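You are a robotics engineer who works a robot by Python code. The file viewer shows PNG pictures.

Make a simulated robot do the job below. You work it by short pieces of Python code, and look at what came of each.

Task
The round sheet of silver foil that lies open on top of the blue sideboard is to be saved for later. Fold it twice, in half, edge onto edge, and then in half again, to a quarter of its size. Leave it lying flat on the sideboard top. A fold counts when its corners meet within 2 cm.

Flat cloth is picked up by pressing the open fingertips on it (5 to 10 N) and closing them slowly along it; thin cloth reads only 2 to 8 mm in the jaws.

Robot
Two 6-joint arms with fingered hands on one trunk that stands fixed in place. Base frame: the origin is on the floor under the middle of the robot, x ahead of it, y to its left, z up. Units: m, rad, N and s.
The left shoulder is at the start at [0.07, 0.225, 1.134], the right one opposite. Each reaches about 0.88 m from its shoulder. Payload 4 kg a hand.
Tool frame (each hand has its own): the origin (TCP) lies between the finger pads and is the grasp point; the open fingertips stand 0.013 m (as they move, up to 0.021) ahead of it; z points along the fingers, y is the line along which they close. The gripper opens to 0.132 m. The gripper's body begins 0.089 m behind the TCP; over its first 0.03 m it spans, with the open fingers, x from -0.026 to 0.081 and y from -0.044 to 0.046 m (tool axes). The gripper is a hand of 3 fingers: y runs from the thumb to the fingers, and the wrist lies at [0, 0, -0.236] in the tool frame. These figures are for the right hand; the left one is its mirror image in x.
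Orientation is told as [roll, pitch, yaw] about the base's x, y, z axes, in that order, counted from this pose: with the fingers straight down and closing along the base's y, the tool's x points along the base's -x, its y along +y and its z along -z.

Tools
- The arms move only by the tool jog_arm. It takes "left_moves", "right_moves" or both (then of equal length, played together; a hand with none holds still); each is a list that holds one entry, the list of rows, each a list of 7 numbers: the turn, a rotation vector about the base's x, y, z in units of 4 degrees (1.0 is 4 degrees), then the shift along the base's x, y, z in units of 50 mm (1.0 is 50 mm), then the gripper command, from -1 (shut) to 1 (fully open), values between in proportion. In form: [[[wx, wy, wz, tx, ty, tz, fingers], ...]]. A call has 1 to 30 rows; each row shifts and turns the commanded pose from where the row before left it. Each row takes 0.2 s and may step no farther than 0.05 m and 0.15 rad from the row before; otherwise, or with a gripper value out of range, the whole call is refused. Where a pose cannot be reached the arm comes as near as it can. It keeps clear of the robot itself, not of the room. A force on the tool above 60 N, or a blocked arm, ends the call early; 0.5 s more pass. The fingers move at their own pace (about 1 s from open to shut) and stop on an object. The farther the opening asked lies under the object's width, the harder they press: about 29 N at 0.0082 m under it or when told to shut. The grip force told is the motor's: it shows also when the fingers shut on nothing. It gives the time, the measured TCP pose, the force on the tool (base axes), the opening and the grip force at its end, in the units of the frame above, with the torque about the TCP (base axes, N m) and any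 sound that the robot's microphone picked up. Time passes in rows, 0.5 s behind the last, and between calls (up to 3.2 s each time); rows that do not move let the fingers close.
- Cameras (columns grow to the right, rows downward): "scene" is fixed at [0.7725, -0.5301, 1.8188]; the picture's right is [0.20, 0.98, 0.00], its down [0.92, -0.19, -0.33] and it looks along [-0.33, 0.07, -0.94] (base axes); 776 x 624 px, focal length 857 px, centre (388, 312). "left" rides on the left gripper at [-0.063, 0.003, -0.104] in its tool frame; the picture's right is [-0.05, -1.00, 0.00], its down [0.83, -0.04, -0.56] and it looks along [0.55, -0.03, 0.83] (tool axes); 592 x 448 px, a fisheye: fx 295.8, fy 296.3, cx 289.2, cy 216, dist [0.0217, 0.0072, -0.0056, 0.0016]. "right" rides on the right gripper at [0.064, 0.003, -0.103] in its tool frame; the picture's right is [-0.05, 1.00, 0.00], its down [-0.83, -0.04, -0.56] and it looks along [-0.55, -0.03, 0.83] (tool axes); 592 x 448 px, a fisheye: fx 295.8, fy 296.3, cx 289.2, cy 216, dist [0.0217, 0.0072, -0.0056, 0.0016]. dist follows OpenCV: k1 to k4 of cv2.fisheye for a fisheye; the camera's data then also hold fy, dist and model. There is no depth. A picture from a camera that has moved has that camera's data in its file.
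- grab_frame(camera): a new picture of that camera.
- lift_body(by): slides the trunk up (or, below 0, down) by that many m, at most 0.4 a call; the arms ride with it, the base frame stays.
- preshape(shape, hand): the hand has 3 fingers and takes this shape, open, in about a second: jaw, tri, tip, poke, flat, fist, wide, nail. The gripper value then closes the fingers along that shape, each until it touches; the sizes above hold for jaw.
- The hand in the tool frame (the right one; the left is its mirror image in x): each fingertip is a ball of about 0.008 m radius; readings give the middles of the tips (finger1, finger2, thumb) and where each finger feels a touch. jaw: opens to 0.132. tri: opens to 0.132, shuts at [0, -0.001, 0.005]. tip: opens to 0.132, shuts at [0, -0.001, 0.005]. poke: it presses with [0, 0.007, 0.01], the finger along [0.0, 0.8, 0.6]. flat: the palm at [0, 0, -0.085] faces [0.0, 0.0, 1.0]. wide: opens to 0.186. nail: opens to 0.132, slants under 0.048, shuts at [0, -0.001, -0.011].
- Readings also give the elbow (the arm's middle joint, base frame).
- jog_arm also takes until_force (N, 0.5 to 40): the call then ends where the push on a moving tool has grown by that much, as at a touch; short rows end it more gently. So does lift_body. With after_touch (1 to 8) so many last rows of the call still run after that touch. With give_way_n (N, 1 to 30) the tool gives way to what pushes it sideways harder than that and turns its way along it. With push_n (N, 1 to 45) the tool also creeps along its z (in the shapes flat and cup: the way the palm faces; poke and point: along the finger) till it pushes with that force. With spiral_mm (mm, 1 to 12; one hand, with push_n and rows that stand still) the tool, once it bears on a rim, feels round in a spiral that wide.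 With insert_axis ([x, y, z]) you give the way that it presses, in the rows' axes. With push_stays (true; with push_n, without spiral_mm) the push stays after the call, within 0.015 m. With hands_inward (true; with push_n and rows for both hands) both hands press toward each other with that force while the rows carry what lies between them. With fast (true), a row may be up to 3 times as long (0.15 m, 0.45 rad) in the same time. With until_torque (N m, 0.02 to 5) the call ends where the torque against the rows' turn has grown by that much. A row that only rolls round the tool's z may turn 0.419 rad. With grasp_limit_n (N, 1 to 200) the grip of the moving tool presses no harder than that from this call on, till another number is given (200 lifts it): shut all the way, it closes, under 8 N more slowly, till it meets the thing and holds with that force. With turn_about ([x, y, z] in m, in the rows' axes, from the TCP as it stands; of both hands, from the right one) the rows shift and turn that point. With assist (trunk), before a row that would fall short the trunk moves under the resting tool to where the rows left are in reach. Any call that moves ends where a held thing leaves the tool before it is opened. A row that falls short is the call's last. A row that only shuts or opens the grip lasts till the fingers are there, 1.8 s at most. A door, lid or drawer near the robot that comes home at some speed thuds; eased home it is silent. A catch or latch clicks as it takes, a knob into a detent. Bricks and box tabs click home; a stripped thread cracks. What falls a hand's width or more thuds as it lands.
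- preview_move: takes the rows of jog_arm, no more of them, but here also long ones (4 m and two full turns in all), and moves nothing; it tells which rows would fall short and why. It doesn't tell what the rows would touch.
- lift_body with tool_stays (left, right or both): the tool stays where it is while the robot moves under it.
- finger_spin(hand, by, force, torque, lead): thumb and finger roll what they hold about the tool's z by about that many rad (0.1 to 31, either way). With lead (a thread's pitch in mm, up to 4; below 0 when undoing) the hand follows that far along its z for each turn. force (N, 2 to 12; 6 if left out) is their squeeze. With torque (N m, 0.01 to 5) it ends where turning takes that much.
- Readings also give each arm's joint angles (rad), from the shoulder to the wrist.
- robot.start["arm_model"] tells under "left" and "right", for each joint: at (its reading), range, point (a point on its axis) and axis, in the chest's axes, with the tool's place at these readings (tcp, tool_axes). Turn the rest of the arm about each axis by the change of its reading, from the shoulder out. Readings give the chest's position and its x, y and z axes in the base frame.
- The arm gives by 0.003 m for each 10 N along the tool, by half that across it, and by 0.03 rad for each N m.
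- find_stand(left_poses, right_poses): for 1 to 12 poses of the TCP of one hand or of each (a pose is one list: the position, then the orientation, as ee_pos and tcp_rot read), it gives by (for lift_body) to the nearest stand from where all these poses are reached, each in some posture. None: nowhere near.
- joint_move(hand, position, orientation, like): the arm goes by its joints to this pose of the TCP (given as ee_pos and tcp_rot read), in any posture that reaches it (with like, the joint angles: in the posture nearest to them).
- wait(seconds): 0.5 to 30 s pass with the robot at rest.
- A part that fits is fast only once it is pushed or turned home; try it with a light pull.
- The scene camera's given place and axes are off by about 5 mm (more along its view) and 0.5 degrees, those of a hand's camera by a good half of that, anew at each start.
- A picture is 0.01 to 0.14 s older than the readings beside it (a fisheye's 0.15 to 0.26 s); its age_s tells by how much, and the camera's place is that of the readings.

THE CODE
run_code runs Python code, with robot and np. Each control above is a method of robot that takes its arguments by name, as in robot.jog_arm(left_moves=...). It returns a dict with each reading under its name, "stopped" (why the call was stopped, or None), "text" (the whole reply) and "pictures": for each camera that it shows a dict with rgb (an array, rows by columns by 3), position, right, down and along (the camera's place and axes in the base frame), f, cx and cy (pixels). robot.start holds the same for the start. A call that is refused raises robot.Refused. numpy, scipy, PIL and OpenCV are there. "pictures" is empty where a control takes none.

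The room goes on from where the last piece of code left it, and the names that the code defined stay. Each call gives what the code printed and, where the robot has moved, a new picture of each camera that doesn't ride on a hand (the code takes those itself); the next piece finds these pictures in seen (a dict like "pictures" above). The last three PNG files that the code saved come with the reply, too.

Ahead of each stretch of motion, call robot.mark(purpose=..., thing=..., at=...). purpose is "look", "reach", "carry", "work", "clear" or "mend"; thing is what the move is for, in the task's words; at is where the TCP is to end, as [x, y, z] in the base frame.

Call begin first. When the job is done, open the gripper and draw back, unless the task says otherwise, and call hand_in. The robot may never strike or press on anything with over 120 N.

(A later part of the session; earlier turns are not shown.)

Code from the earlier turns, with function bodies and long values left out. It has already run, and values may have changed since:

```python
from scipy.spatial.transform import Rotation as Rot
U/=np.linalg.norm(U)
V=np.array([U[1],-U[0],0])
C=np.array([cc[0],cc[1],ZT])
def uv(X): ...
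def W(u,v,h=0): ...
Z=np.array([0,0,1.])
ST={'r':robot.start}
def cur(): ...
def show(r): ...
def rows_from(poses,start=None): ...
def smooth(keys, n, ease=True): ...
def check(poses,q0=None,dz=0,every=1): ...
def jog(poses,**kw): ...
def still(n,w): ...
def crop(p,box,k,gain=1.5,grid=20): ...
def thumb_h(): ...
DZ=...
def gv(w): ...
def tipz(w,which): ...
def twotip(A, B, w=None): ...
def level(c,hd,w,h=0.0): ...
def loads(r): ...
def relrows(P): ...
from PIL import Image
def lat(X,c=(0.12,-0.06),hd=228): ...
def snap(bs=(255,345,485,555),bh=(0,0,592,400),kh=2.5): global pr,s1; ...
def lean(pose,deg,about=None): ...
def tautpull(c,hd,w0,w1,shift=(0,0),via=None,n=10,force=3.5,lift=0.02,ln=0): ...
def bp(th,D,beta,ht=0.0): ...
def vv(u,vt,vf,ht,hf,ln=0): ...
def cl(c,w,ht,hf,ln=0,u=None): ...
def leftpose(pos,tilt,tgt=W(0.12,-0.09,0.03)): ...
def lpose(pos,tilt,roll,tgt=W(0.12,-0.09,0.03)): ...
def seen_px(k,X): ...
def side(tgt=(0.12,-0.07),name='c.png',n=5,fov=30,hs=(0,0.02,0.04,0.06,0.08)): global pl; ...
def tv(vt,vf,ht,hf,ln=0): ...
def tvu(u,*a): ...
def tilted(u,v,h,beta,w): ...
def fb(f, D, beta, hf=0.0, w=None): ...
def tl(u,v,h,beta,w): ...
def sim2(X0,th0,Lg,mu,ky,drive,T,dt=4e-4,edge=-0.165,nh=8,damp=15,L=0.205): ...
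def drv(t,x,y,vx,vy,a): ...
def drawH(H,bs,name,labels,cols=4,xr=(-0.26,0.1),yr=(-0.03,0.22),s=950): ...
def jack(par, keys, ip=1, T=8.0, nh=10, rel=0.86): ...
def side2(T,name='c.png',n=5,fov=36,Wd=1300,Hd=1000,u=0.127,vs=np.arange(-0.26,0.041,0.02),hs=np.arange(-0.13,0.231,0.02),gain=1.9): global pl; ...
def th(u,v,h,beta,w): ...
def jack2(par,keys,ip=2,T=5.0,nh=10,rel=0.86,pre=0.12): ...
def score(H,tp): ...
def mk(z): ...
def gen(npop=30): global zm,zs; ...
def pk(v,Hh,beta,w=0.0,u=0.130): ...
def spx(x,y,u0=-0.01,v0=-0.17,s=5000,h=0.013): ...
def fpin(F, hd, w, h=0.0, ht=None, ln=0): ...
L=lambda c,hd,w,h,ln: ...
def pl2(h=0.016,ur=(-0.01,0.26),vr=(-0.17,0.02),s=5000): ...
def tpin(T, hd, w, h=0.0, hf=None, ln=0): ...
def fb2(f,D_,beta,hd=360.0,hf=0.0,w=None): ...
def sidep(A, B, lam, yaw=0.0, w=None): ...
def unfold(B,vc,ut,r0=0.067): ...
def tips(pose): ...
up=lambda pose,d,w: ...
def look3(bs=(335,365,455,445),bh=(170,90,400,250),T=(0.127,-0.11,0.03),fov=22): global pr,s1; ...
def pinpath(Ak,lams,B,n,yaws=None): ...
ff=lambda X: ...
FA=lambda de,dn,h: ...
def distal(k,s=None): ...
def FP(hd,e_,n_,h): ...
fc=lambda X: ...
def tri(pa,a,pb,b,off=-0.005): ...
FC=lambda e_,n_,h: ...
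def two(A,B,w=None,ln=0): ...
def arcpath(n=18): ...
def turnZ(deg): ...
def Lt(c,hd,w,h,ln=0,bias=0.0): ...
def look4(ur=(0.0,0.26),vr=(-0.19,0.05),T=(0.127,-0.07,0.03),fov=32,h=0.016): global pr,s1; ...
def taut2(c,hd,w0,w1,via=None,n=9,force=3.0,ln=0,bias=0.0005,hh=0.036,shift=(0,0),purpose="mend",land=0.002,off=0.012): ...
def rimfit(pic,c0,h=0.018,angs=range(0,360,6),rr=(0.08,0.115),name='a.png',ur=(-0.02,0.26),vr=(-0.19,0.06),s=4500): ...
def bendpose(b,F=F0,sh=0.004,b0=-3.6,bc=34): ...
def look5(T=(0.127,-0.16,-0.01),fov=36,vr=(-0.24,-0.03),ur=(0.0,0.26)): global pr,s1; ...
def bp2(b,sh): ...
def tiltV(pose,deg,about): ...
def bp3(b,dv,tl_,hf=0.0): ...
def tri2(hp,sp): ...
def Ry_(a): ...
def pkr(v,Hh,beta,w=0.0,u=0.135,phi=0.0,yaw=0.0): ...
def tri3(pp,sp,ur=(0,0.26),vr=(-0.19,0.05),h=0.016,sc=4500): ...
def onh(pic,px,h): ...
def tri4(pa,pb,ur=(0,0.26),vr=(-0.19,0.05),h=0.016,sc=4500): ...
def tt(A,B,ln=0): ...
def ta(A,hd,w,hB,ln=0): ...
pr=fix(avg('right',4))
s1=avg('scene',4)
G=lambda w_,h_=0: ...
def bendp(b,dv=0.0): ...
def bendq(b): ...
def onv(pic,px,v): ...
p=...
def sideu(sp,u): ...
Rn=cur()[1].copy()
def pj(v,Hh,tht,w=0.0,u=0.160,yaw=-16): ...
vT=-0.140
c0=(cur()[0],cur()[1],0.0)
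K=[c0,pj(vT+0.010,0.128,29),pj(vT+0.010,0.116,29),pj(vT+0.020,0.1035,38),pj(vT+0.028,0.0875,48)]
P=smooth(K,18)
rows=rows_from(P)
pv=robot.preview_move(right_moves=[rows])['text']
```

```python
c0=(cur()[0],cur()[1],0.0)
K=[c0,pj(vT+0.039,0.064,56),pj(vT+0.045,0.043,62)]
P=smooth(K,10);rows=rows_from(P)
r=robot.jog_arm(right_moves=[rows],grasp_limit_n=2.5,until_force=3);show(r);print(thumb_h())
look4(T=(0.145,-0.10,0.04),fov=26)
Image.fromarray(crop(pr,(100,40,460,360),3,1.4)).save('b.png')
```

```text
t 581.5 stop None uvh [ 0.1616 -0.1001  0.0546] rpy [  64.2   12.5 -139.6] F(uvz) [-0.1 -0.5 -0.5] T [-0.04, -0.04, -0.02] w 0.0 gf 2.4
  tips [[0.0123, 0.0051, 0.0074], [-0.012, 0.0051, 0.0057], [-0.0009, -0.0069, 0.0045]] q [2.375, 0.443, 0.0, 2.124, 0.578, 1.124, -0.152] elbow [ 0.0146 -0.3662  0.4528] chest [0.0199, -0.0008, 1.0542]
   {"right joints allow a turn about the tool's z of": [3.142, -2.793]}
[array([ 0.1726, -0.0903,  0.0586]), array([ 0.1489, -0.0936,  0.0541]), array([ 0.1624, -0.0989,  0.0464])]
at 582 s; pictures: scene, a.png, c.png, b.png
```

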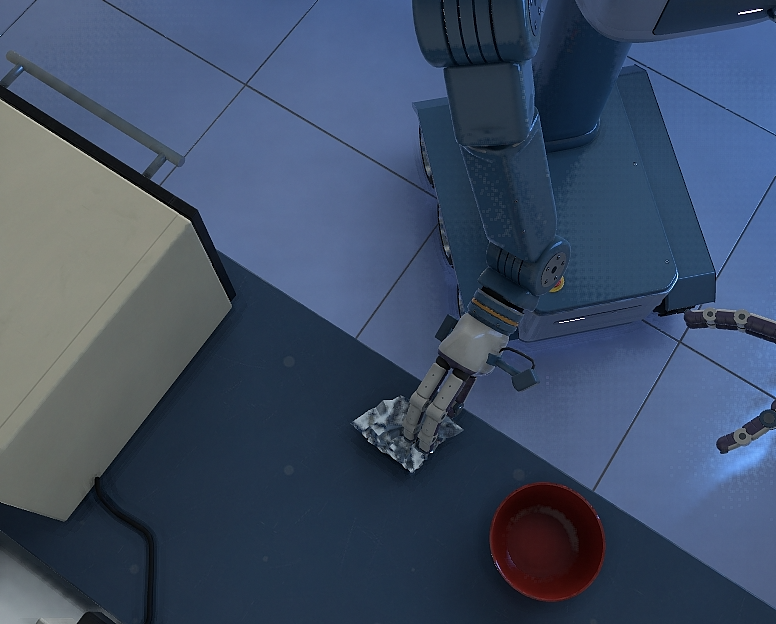

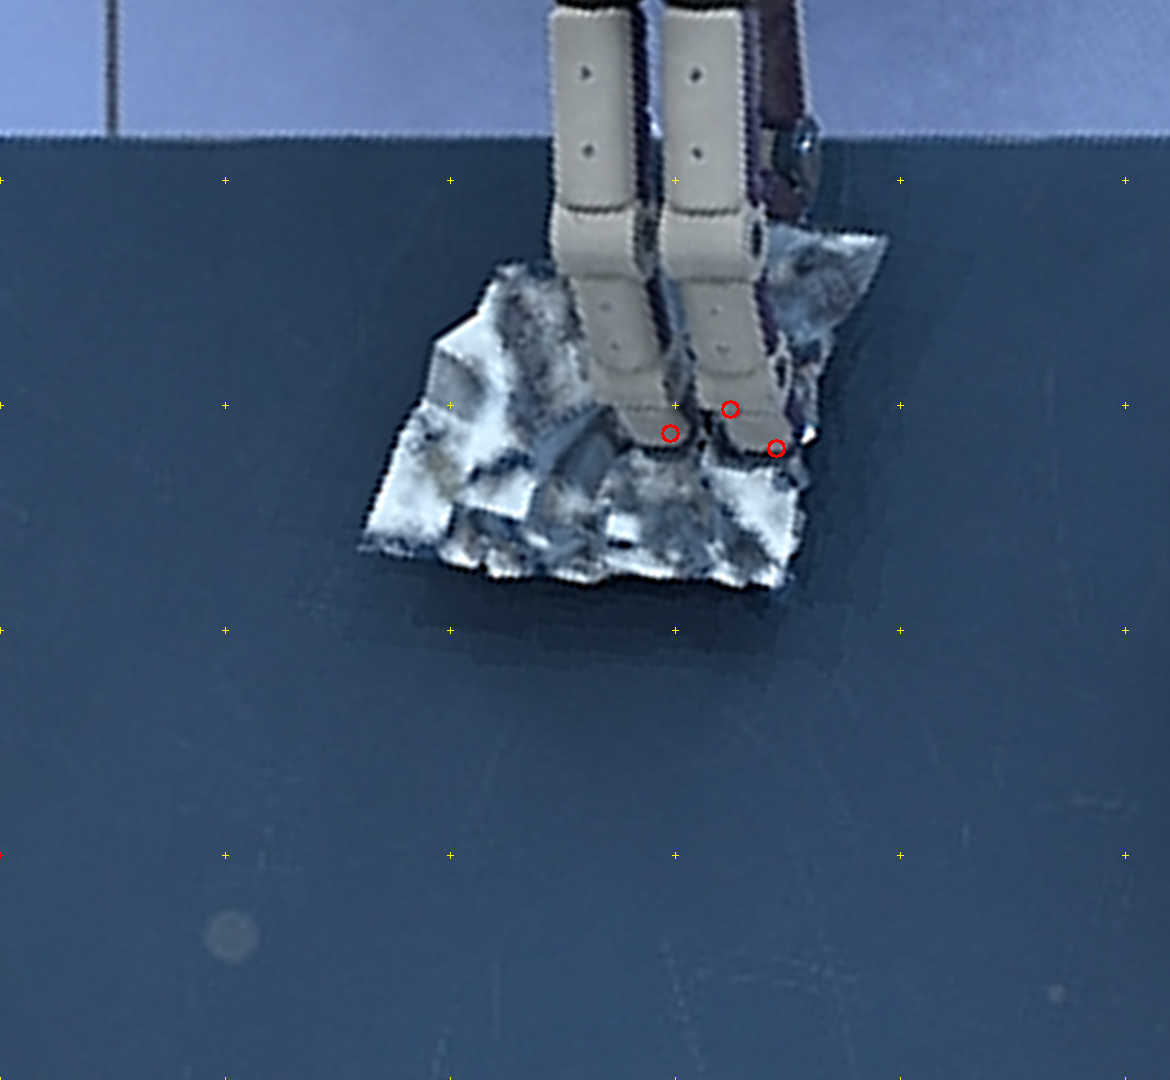

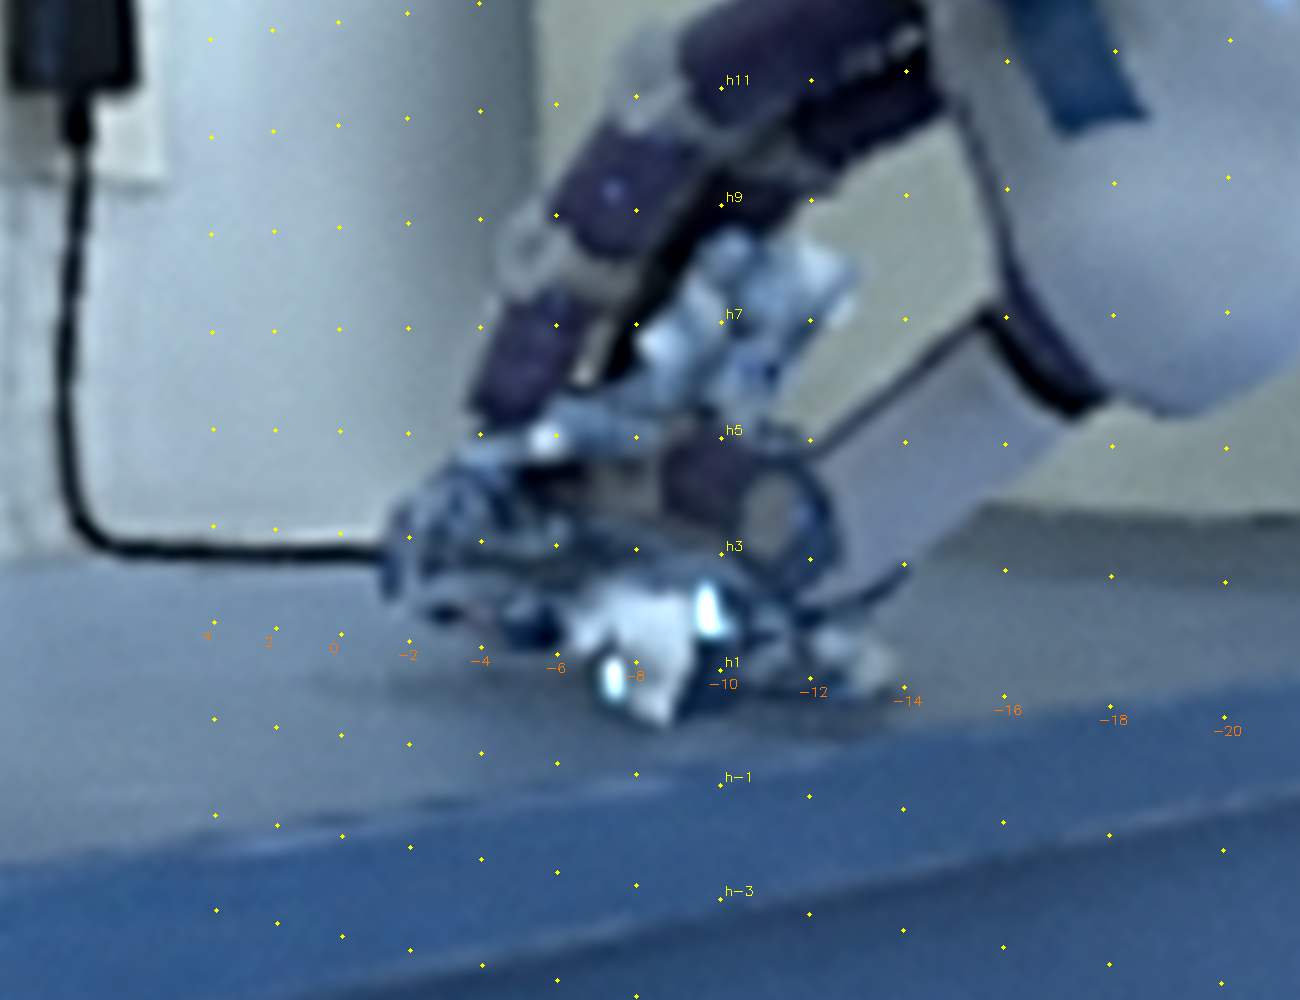

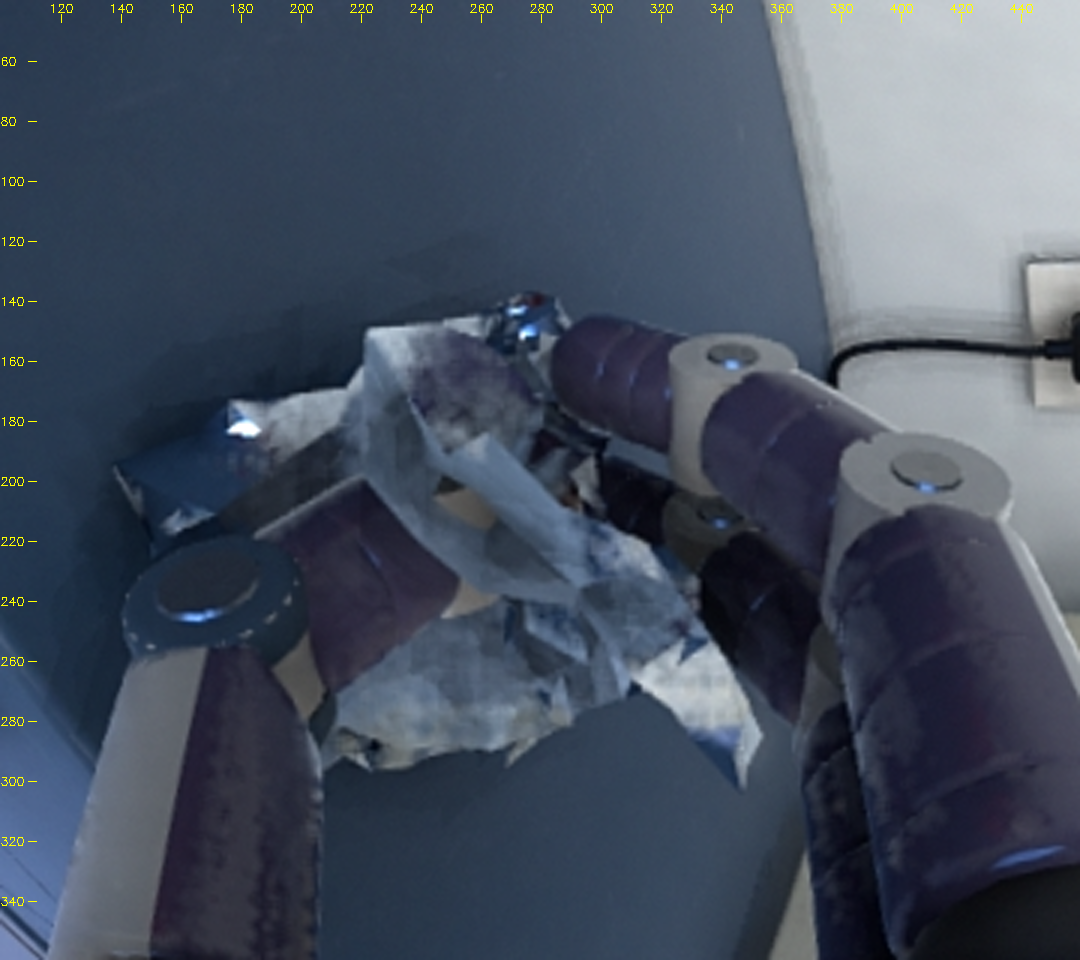

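```python
import inspect
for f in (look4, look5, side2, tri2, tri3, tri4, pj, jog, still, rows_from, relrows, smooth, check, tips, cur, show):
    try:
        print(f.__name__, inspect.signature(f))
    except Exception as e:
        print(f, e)
look4()
```

```text
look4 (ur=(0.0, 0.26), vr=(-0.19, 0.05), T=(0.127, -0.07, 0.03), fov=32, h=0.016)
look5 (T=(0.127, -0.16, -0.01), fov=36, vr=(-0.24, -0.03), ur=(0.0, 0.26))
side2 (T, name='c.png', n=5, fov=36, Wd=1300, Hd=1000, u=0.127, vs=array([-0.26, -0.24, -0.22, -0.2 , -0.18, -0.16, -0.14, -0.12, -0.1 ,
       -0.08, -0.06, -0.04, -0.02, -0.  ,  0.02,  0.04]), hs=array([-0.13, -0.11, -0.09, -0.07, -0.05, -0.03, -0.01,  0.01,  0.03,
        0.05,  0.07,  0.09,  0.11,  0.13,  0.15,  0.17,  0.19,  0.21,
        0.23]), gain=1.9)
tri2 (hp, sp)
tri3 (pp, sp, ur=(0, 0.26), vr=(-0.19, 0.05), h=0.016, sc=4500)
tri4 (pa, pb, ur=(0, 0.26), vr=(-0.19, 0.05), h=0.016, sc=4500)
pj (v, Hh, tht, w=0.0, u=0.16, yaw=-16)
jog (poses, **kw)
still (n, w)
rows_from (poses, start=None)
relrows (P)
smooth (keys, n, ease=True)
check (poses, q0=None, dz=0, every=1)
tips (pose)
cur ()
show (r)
at 582 s; pictures: a.png, b.png, c.png
```

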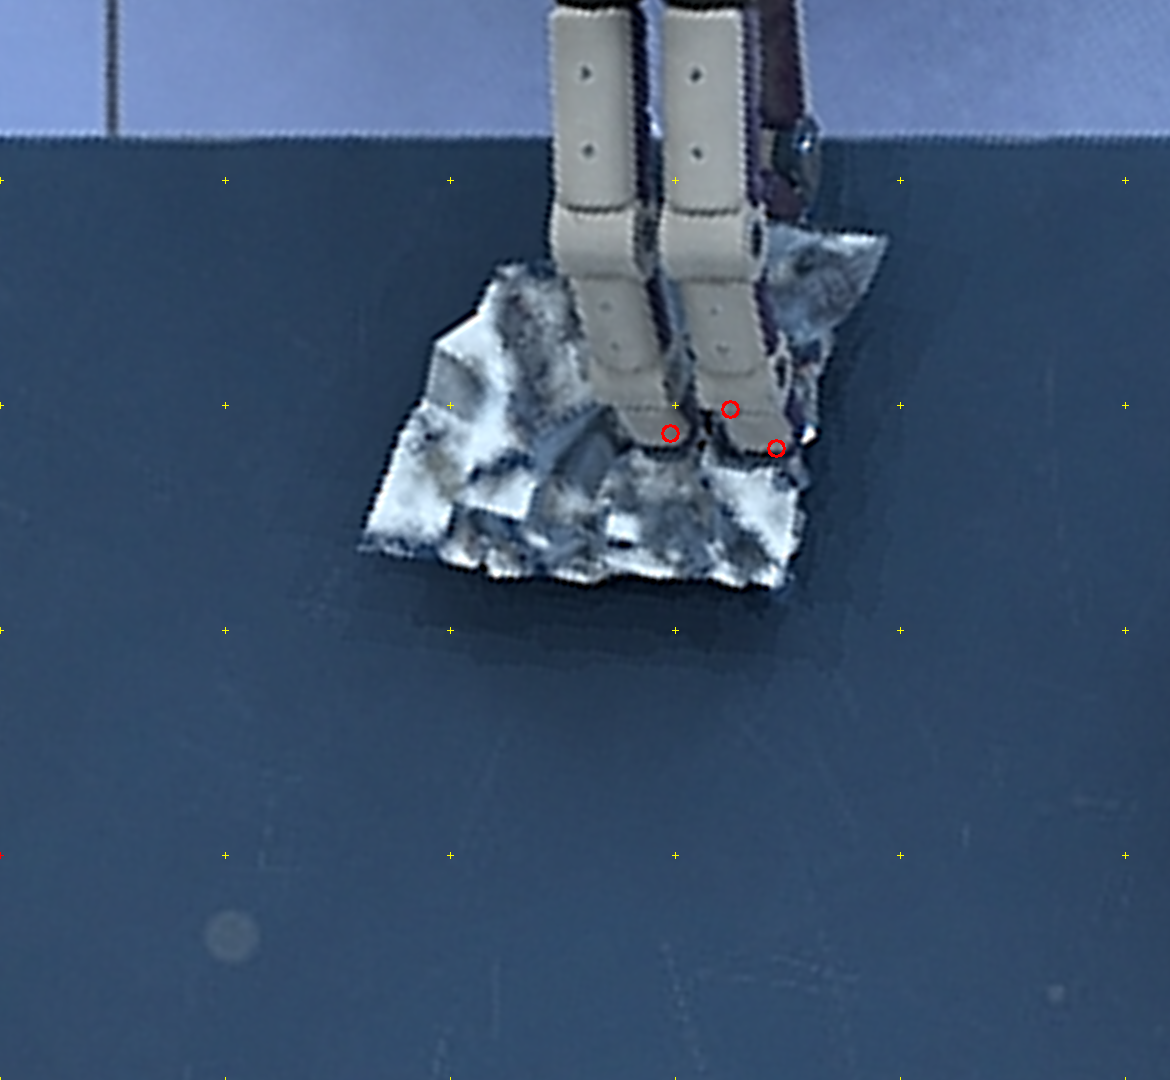

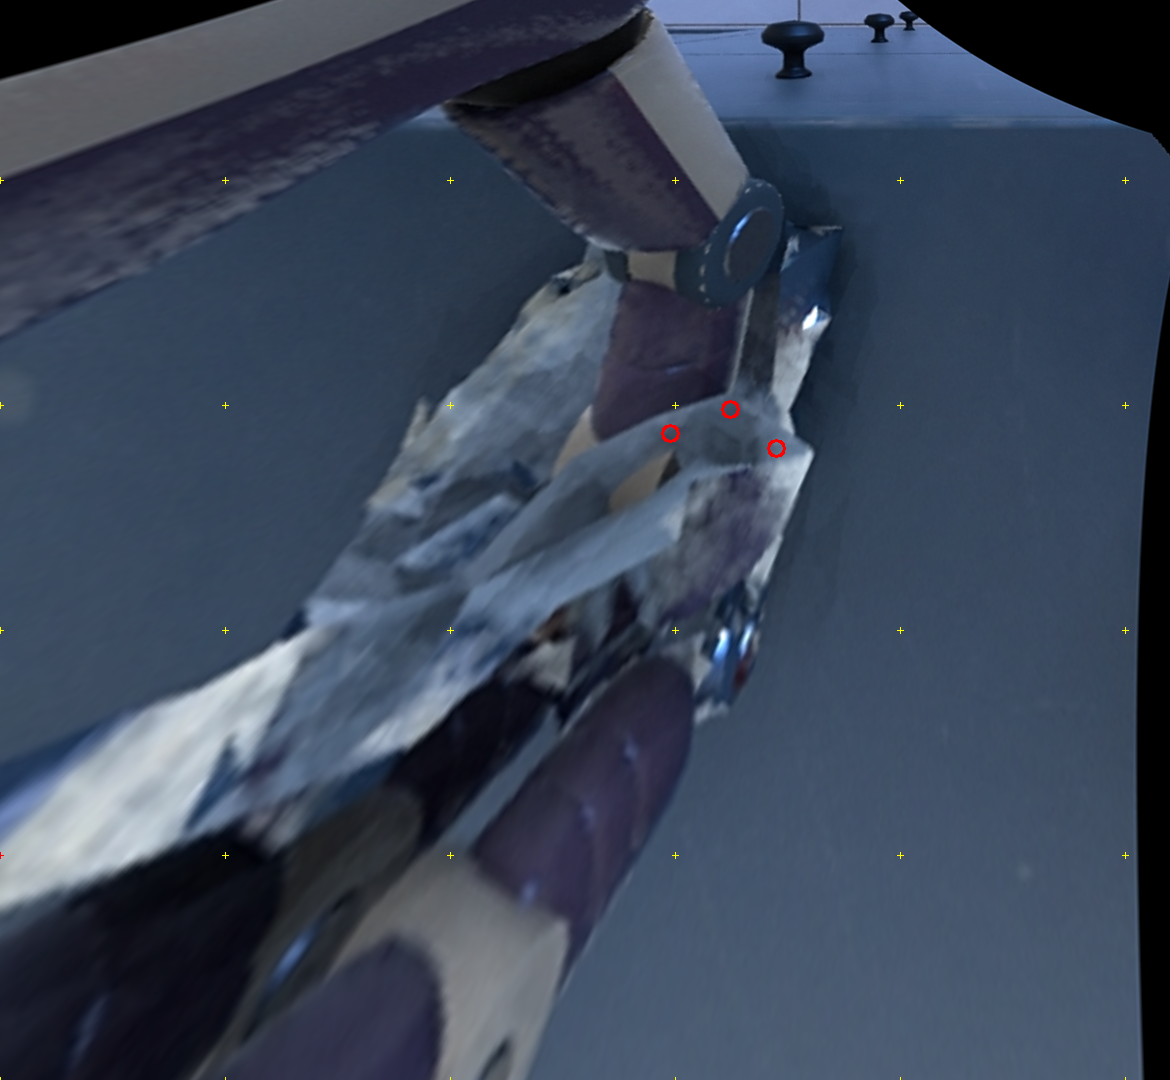

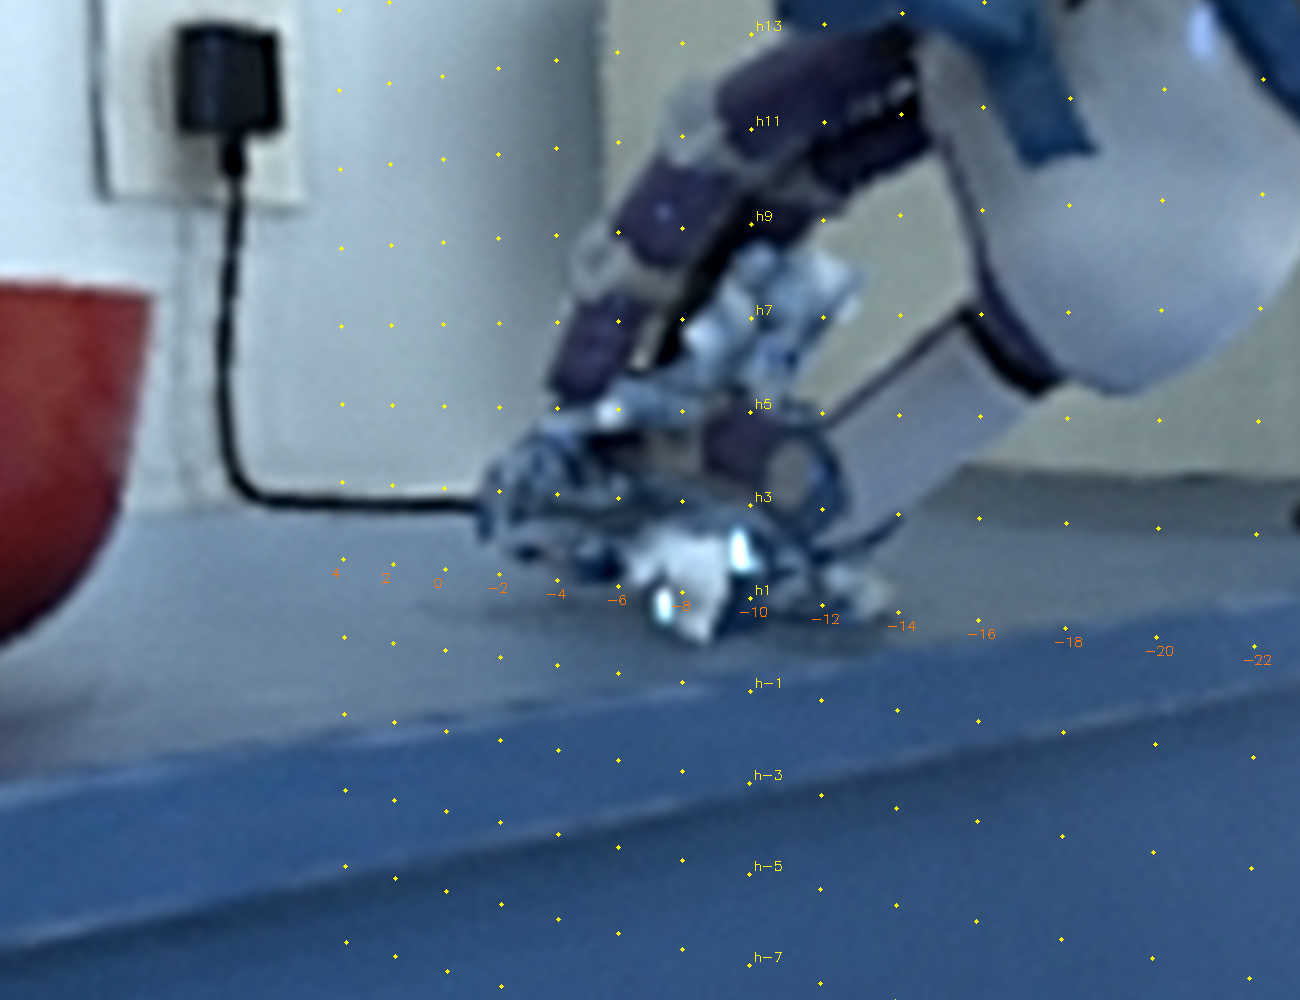

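```python
print(cur())
print(pj(vT+0.046,0.029,63))
print(tips(cur()))
print({k:(v if np.size(v)<20 else type(v)) for k,v in ST.items() if not isinstance(v,dict)})
import dis
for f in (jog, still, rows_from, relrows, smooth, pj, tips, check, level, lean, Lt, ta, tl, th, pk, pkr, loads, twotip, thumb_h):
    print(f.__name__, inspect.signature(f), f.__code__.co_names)
from PIL import Image
p=robot.grab_frame(camera='right')['pictures']['right']
Image.fromarray(p['rgb']).resize((1480,1120),Image.BICUBIC).save('r.png')
```

```text
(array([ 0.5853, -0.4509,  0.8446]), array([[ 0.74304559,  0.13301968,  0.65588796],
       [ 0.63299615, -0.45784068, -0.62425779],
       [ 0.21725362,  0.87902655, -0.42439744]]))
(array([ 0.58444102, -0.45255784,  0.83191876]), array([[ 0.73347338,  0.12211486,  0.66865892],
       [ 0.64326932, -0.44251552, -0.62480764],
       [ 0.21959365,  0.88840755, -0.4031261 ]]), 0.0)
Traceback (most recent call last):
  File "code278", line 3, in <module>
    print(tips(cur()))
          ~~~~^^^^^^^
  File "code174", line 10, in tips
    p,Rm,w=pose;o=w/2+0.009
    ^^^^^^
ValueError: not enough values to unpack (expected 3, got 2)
at 582 s; pictures: none, as the robot has not moved
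```

```python
print(tips(cur()+(0.0,)))
print({k:(v if np.size(v)<20 else type(v)) for k,v in ST.items() if not isinstance(v,dict)})
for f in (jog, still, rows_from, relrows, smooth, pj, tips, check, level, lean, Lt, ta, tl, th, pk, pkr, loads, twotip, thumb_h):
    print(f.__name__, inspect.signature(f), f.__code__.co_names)
from PIL import Image
p=robot.grab_frame(camera='right')['pictures']['right']
Image.fromarray(p['rgb']).resize((1480,1120),Image.BICUBIC).save('r.png')
```

```text
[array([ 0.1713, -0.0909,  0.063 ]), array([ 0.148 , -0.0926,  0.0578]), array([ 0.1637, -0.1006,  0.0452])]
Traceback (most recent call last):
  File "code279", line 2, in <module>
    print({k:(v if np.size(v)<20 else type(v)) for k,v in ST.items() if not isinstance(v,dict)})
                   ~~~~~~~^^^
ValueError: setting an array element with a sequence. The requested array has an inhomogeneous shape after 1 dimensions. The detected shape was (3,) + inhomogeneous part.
at 582 s; pictures: none, as the robot has not moved
```

```python
print(list(ST.keys()))
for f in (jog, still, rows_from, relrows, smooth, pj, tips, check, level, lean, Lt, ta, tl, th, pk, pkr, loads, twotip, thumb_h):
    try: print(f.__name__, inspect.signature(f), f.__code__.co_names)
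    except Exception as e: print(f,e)
from PIL import Image
p=robot.grab_frame(camera='right')['pictures']['right']
Image.fromarray(p['rgb']).resize((1480,1120),Image.BICUBIC).save('r.png')
```

```text
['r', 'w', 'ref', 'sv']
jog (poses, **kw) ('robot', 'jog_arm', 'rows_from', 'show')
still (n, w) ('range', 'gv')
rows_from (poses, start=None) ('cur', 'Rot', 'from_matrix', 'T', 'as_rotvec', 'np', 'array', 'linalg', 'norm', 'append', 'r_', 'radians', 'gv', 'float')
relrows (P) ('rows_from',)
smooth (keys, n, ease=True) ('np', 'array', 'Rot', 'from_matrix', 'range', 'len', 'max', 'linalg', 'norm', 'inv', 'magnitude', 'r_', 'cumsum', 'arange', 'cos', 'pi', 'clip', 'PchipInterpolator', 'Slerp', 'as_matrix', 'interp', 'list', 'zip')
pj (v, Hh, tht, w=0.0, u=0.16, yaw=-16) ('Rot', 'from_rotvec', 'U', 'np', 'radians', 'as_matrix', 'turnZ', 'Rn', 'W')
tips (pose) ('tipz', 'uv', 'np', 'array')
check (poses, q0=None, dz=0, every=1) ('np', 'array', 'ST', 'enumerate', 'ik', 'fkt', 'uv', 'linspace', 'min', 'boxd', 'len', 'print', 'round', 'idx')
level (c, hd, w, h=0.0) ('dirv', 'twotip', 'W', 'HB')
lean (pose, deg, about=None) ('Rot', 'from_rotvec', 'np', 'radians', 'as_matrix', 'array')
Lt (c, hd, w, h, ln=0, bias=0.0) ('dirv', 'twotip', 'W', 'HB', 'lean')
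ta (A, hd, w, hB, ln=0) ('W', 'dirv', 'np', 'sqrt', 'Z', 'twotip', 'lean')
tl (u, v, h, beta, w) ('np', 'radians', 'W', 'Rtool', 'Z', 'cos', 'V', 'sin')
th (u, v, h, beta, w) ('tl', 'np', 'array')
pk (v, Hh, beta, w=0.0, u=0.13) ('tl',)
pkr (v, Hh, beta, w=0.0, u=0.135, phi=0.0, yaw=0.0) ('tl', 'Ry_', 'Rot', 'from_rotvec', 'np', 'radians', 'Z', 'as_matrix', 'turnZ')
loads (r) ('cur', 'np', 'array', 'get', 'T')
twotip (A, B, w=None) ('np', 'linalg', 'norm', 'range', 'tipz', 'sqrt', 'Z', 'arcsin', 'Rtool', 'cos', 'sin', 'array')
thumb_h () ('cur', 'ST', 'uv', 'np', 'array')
at 582 s; pictures: r.png
```

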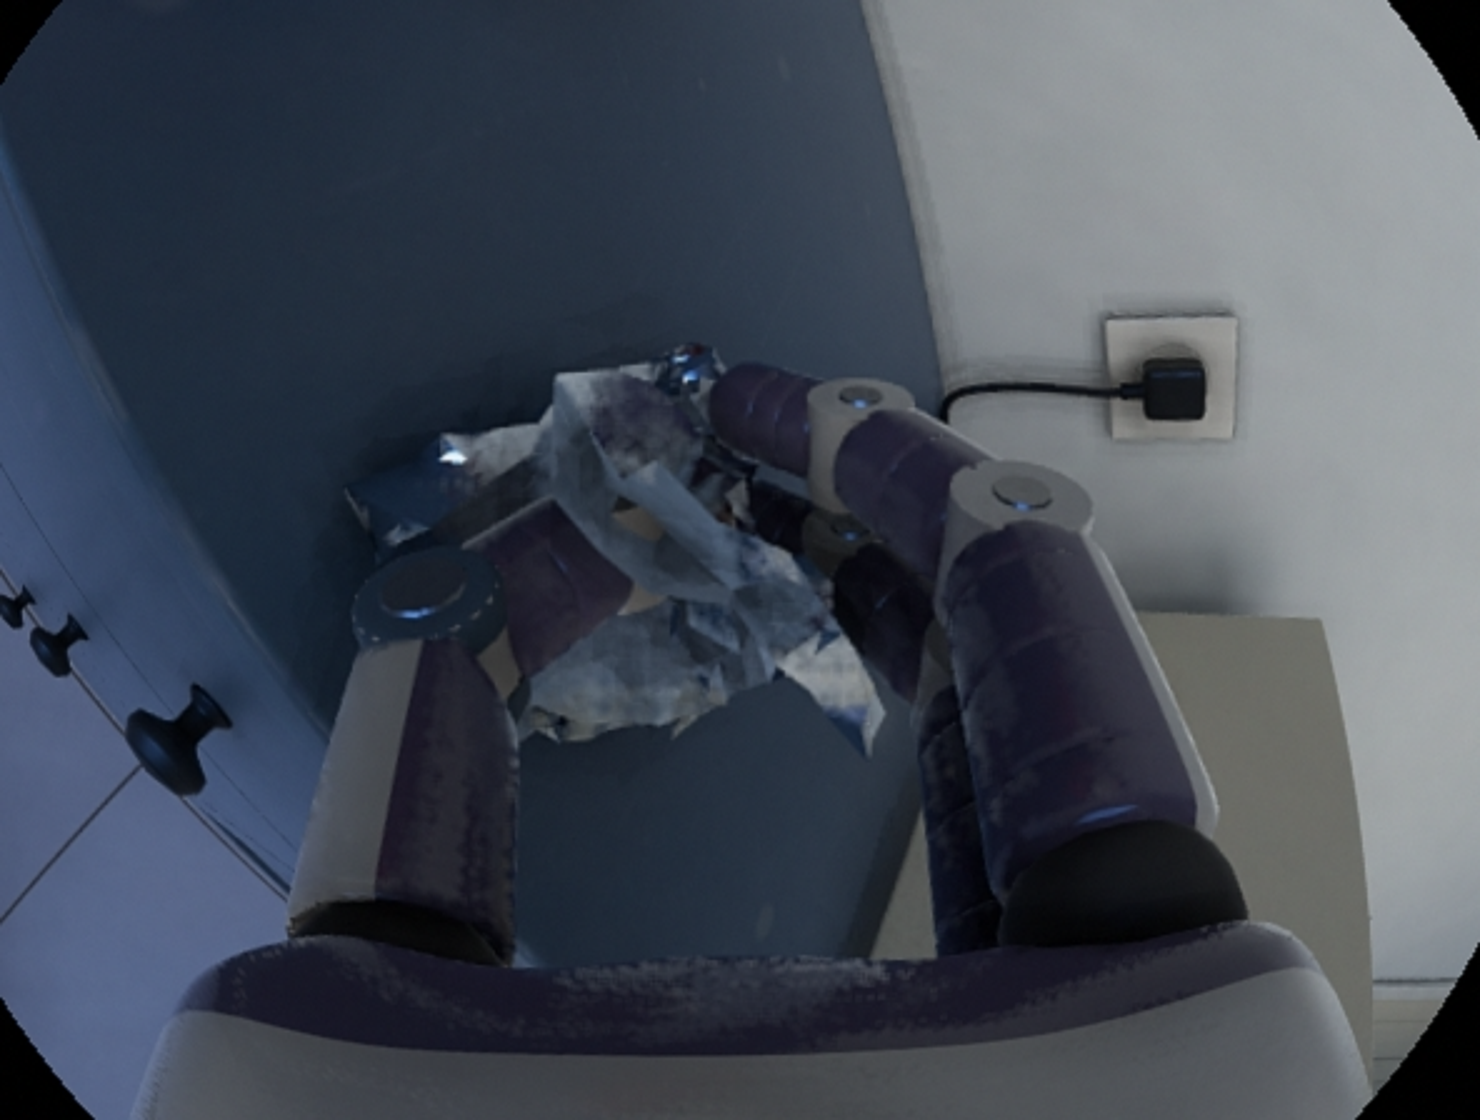

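```python
p0,Rc=cur()
g=pj(vT+0.046,0.034,61)
print(uv(g[0]),tips(g))
P=smooth([(p0,Rc,0.0),g],5)
check(P,dz=DZ,every=2)
print(gv(0.0),gv(0.08),tipz(0.0),tipz(0.04),tipz(0.08))
robot.mark(purpose='work',thing='silver foil, second fold',at=list(map(float,g[0])))
r=jog(P,until_force=2.5)
look4()
```

```text
[[ 0.1598 -0.0994  0.0471]] [array([ 0.1696, -0.0902,  0.0554]), array([ 0.1463, -0.0918,  0.0502]), array([ 0.1619, -0.1   ,  0.0377])]
0 [ 0.1613 -0.1     0.0535] [ 2.37  0.44  2.12  0.58  1.12 -0.15] err 0.0 0.0 elb [ 0.03 -0.35  0.45] wr [ 0.15 -0.31  0.15] oven 0.288
2 [ 0.1604 -0.0996  0.0499] [ 2.37  0.45  2.12  0.57  1.12 -0.15] err 0.0 0.0 elb [ 0.03 -0.35  0.44] wr [ 0.15 -0.31  0.15] oven 0.285
4 [ 0.1598 -0.0994  0.0471] [ 2.36  0.46  2.12  0.56  1.12 -0.15] err 0.0 0.0 elb [ 0.03 -0.35  0.44] wr [ 0.15 -0.31  0.15] oven 0.283
Traceback (most recent call last):
  File "code281", line 6, in <module>
    print(gv(0.0),gv(0.08),tipz(0.0),tipz(0.04),tipz(0.08))
                           ~~~~^^^^^
TypeError: tipz() missing 1 required positional argument: 'which'
at 582 s; pictures: none, as the robot has not moved
```

```python
print(gv(0.0),gv(0.08))
robot.mark(purpose='work',thing='silver foil, second fold',at=list(map(float,g[0])))
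r=jog(P,until_force=2.5)
look4()
```

```text
-1.0 -0.13978494623655913
t 582.7 stop None uvh [ 0.1604 -0.0997  0.0484] rpy [  63.7   12.4 -139. ] F(uvz) [-0.2 -0.2  0.6] T [-0.03, -0.03, 0.01] w 0.0 gf 2.6
  tips [[0.0123, 0.0051, 0.0074], [-0.012, 0.0051, 0.0057], [-0.0009, -0.0069, 0.0045]] q [2.363, 0.461, 0.0, 2.121, 0.555, 1.122, -0.155] elbow [ 0.0131 -0.3645  0.4486] chest [0.02, -0.0008, 1.0542]
   {"right joints allow a turn about the tool's z of": [3.142, -2.793]}
at 583 s; pictures: scene, a.png, b.png, c.png
```

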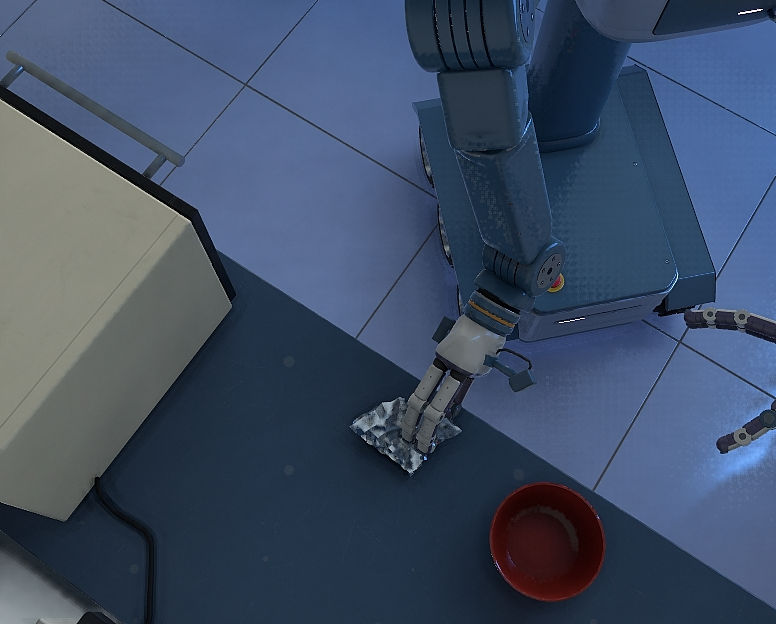

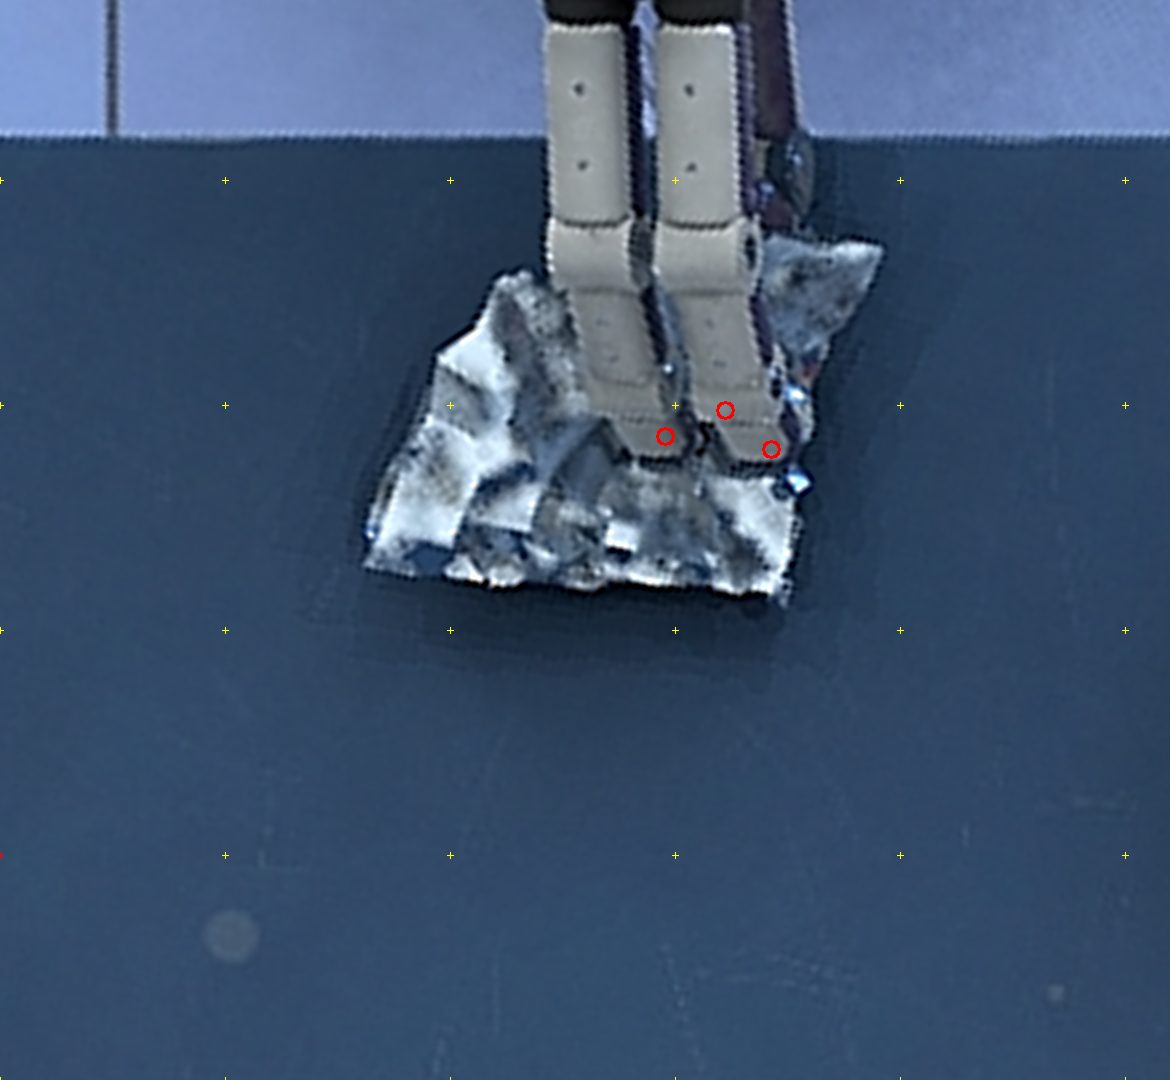

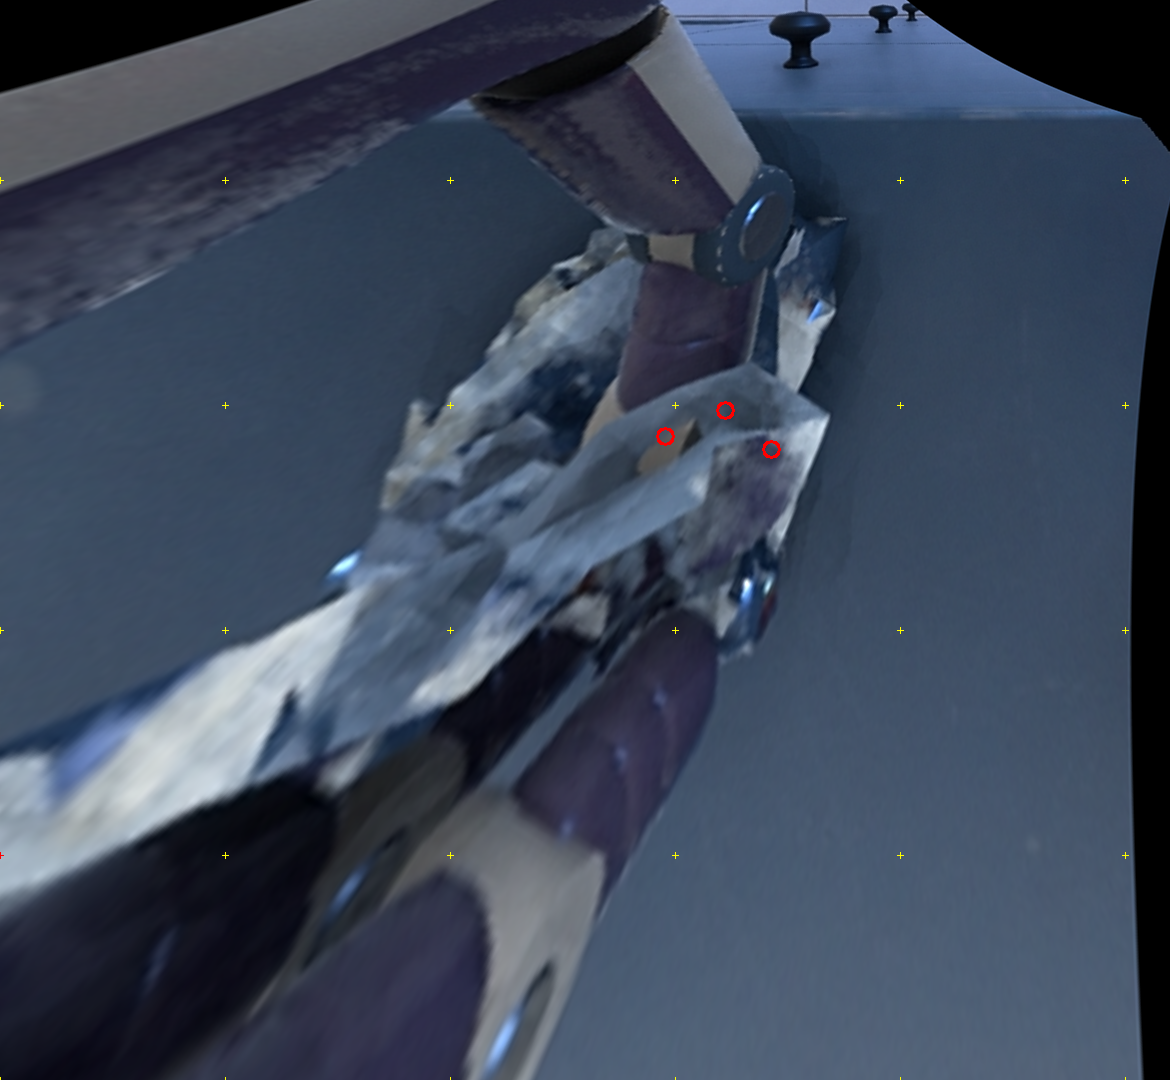

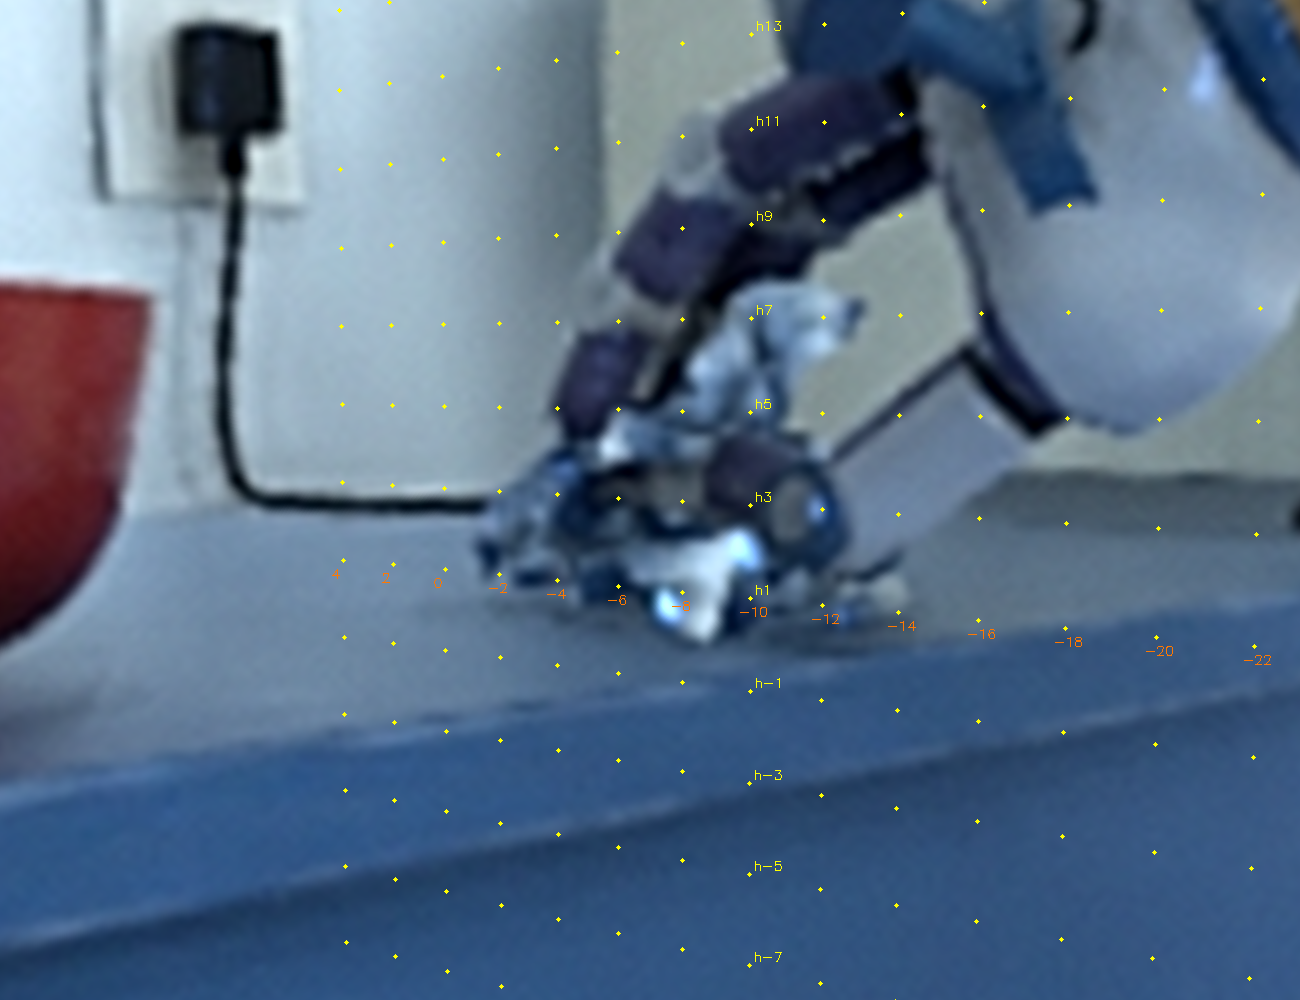

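```python
p0,Rc=cur()
def at_thumb(T,Rm,w):
    t=tips((np.zeros(3)+C,Rm,w))[2]   # thumb uvh when TCP at C
    return (W(*(np.array(T)-t)),Rm,w)
T0=tips((p0,Rc,0.0))[2];print(T0)
ws=[0.006,0.014,0.024,0.036,0.048,0.060,0.070]
P=[at_thumb(T0+np.array([0,-0.0005*i,0.0]),Rc,w) for i,w in enumerate(ws)]
for q in P: print(uv(q[0]),tips(q))
check(P,dz=DZ,every=3)
robot.mark(purpose='clear',thing='silver foil',at=list(map(float,P[-1][0])))
r=jog(P,grasp_limit_n=200)
ST['w']=0.07
look4()
```

```text
[ 0.1625 -0.1003  0.039 ]
[[ 0.1597 -0.0984  0.0511]] [array([ 0.169, -0.088,  0.062]), array([ 0.1456, -0.0895,  0.0569]), array([ 0.1625, -0.1003,  0.039 ])]
[[ 0.1588 -0.0972  0.0546]] [array([ 0.1672, -0.0851,  0.069 ]), array([ 0.1438, -0.0866,  0.0639]), array([ 0.1625, -0.1008,  0.039 ])]
[[ 0.1577 -0.0955  0.0589]] [array([ 0.165 , -0.0812,  0.0777]), array([ 0.1416, -0.0827,  0.0726]), array([ 0.1625, -0.1013,  0.039 ])]
[[ 0.1564 -0.0934  0.0642]] [array([ 0.1624, -0.0765,  0.0883]), array([ 0.139 , -0.078 ,  0.0831]), array([ 0.1625, -0.1018,  0.039 ])]
[[ 0.1551 -0.0914  0.0695]] [array([ 0.1597, -0.072 ,  0.0988]), array([ 0.1363, -0.0735,  0.0937]), array([ 0.1625, -0.1023,  0.039 ])]
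[[ 0.1538 -0.0893  0.0747]] [array([ 0.1571, -0.0673,  0.1093]), array([ 0.1337, -0.0688,  0.1041]), array([ 0.1625, -0.1028,  0.039 ])]
[[ 0.1527 -0.0876  0.0791]] [array([ 0.1549, -0.0634,  0.118 ]), array([ 0.1315, -0.0649,  0.1129]), array([ 0.1625, -0.1033,  0.039 ])]
0 [ 0.1597 -0.0984  0.0511] [ 2.37  0.47  2.12  0.56  1.12 -0.17] err 0.0 0.0 elb [ 0.03 -0.35  0.44] wr [ 0.15 -0.31  0.15] oven 0.282
3 [ 0.1564 -0.0934  0.0642] [ 2.42  0.51  2.12  0.56  1.11 -0.23] err 0.0 0.0 elb [ 0.01 -0.35  0.45] wr [ 0.15 -0.31  0.17] oven 0.274
6 [ 0.1527 -0.0876  0.0791] [ 2.47  0.55  2.13  0.57  1.09 -0.3 ] err 0.0 0.0 elb [-0.01 -0.35  0.46] wr [ 0.14 -0.3   0.18] oven 0.266
t 584.6 stop None uvh [ 0.1514 -0.0868  0.0784] rpy [  63.7   12.3 -139. ] F(uvz) [-0.4 -0.2  0.5] T [-0.01, 0.01, 0.01] w 0.0692 gf 0.1
  tips [[0.0124, 0.0433, 0.0064], [-0.0121, 0.0438, 0.005], [0.0001, -0.0438, 0.0057]] q [2.473, 0.56, 0.0, 2.124, 0.565, 1.094, -0.302] elbow [-0.0287 -0.3662  0.4604] chest [0.0198, -0.0008, 1.0542]
   {"right joints allow a turn about the tool's z of": [3.142, -2.618]}
at 585 s; pictures: scene, a.png, b.png, c.png
```

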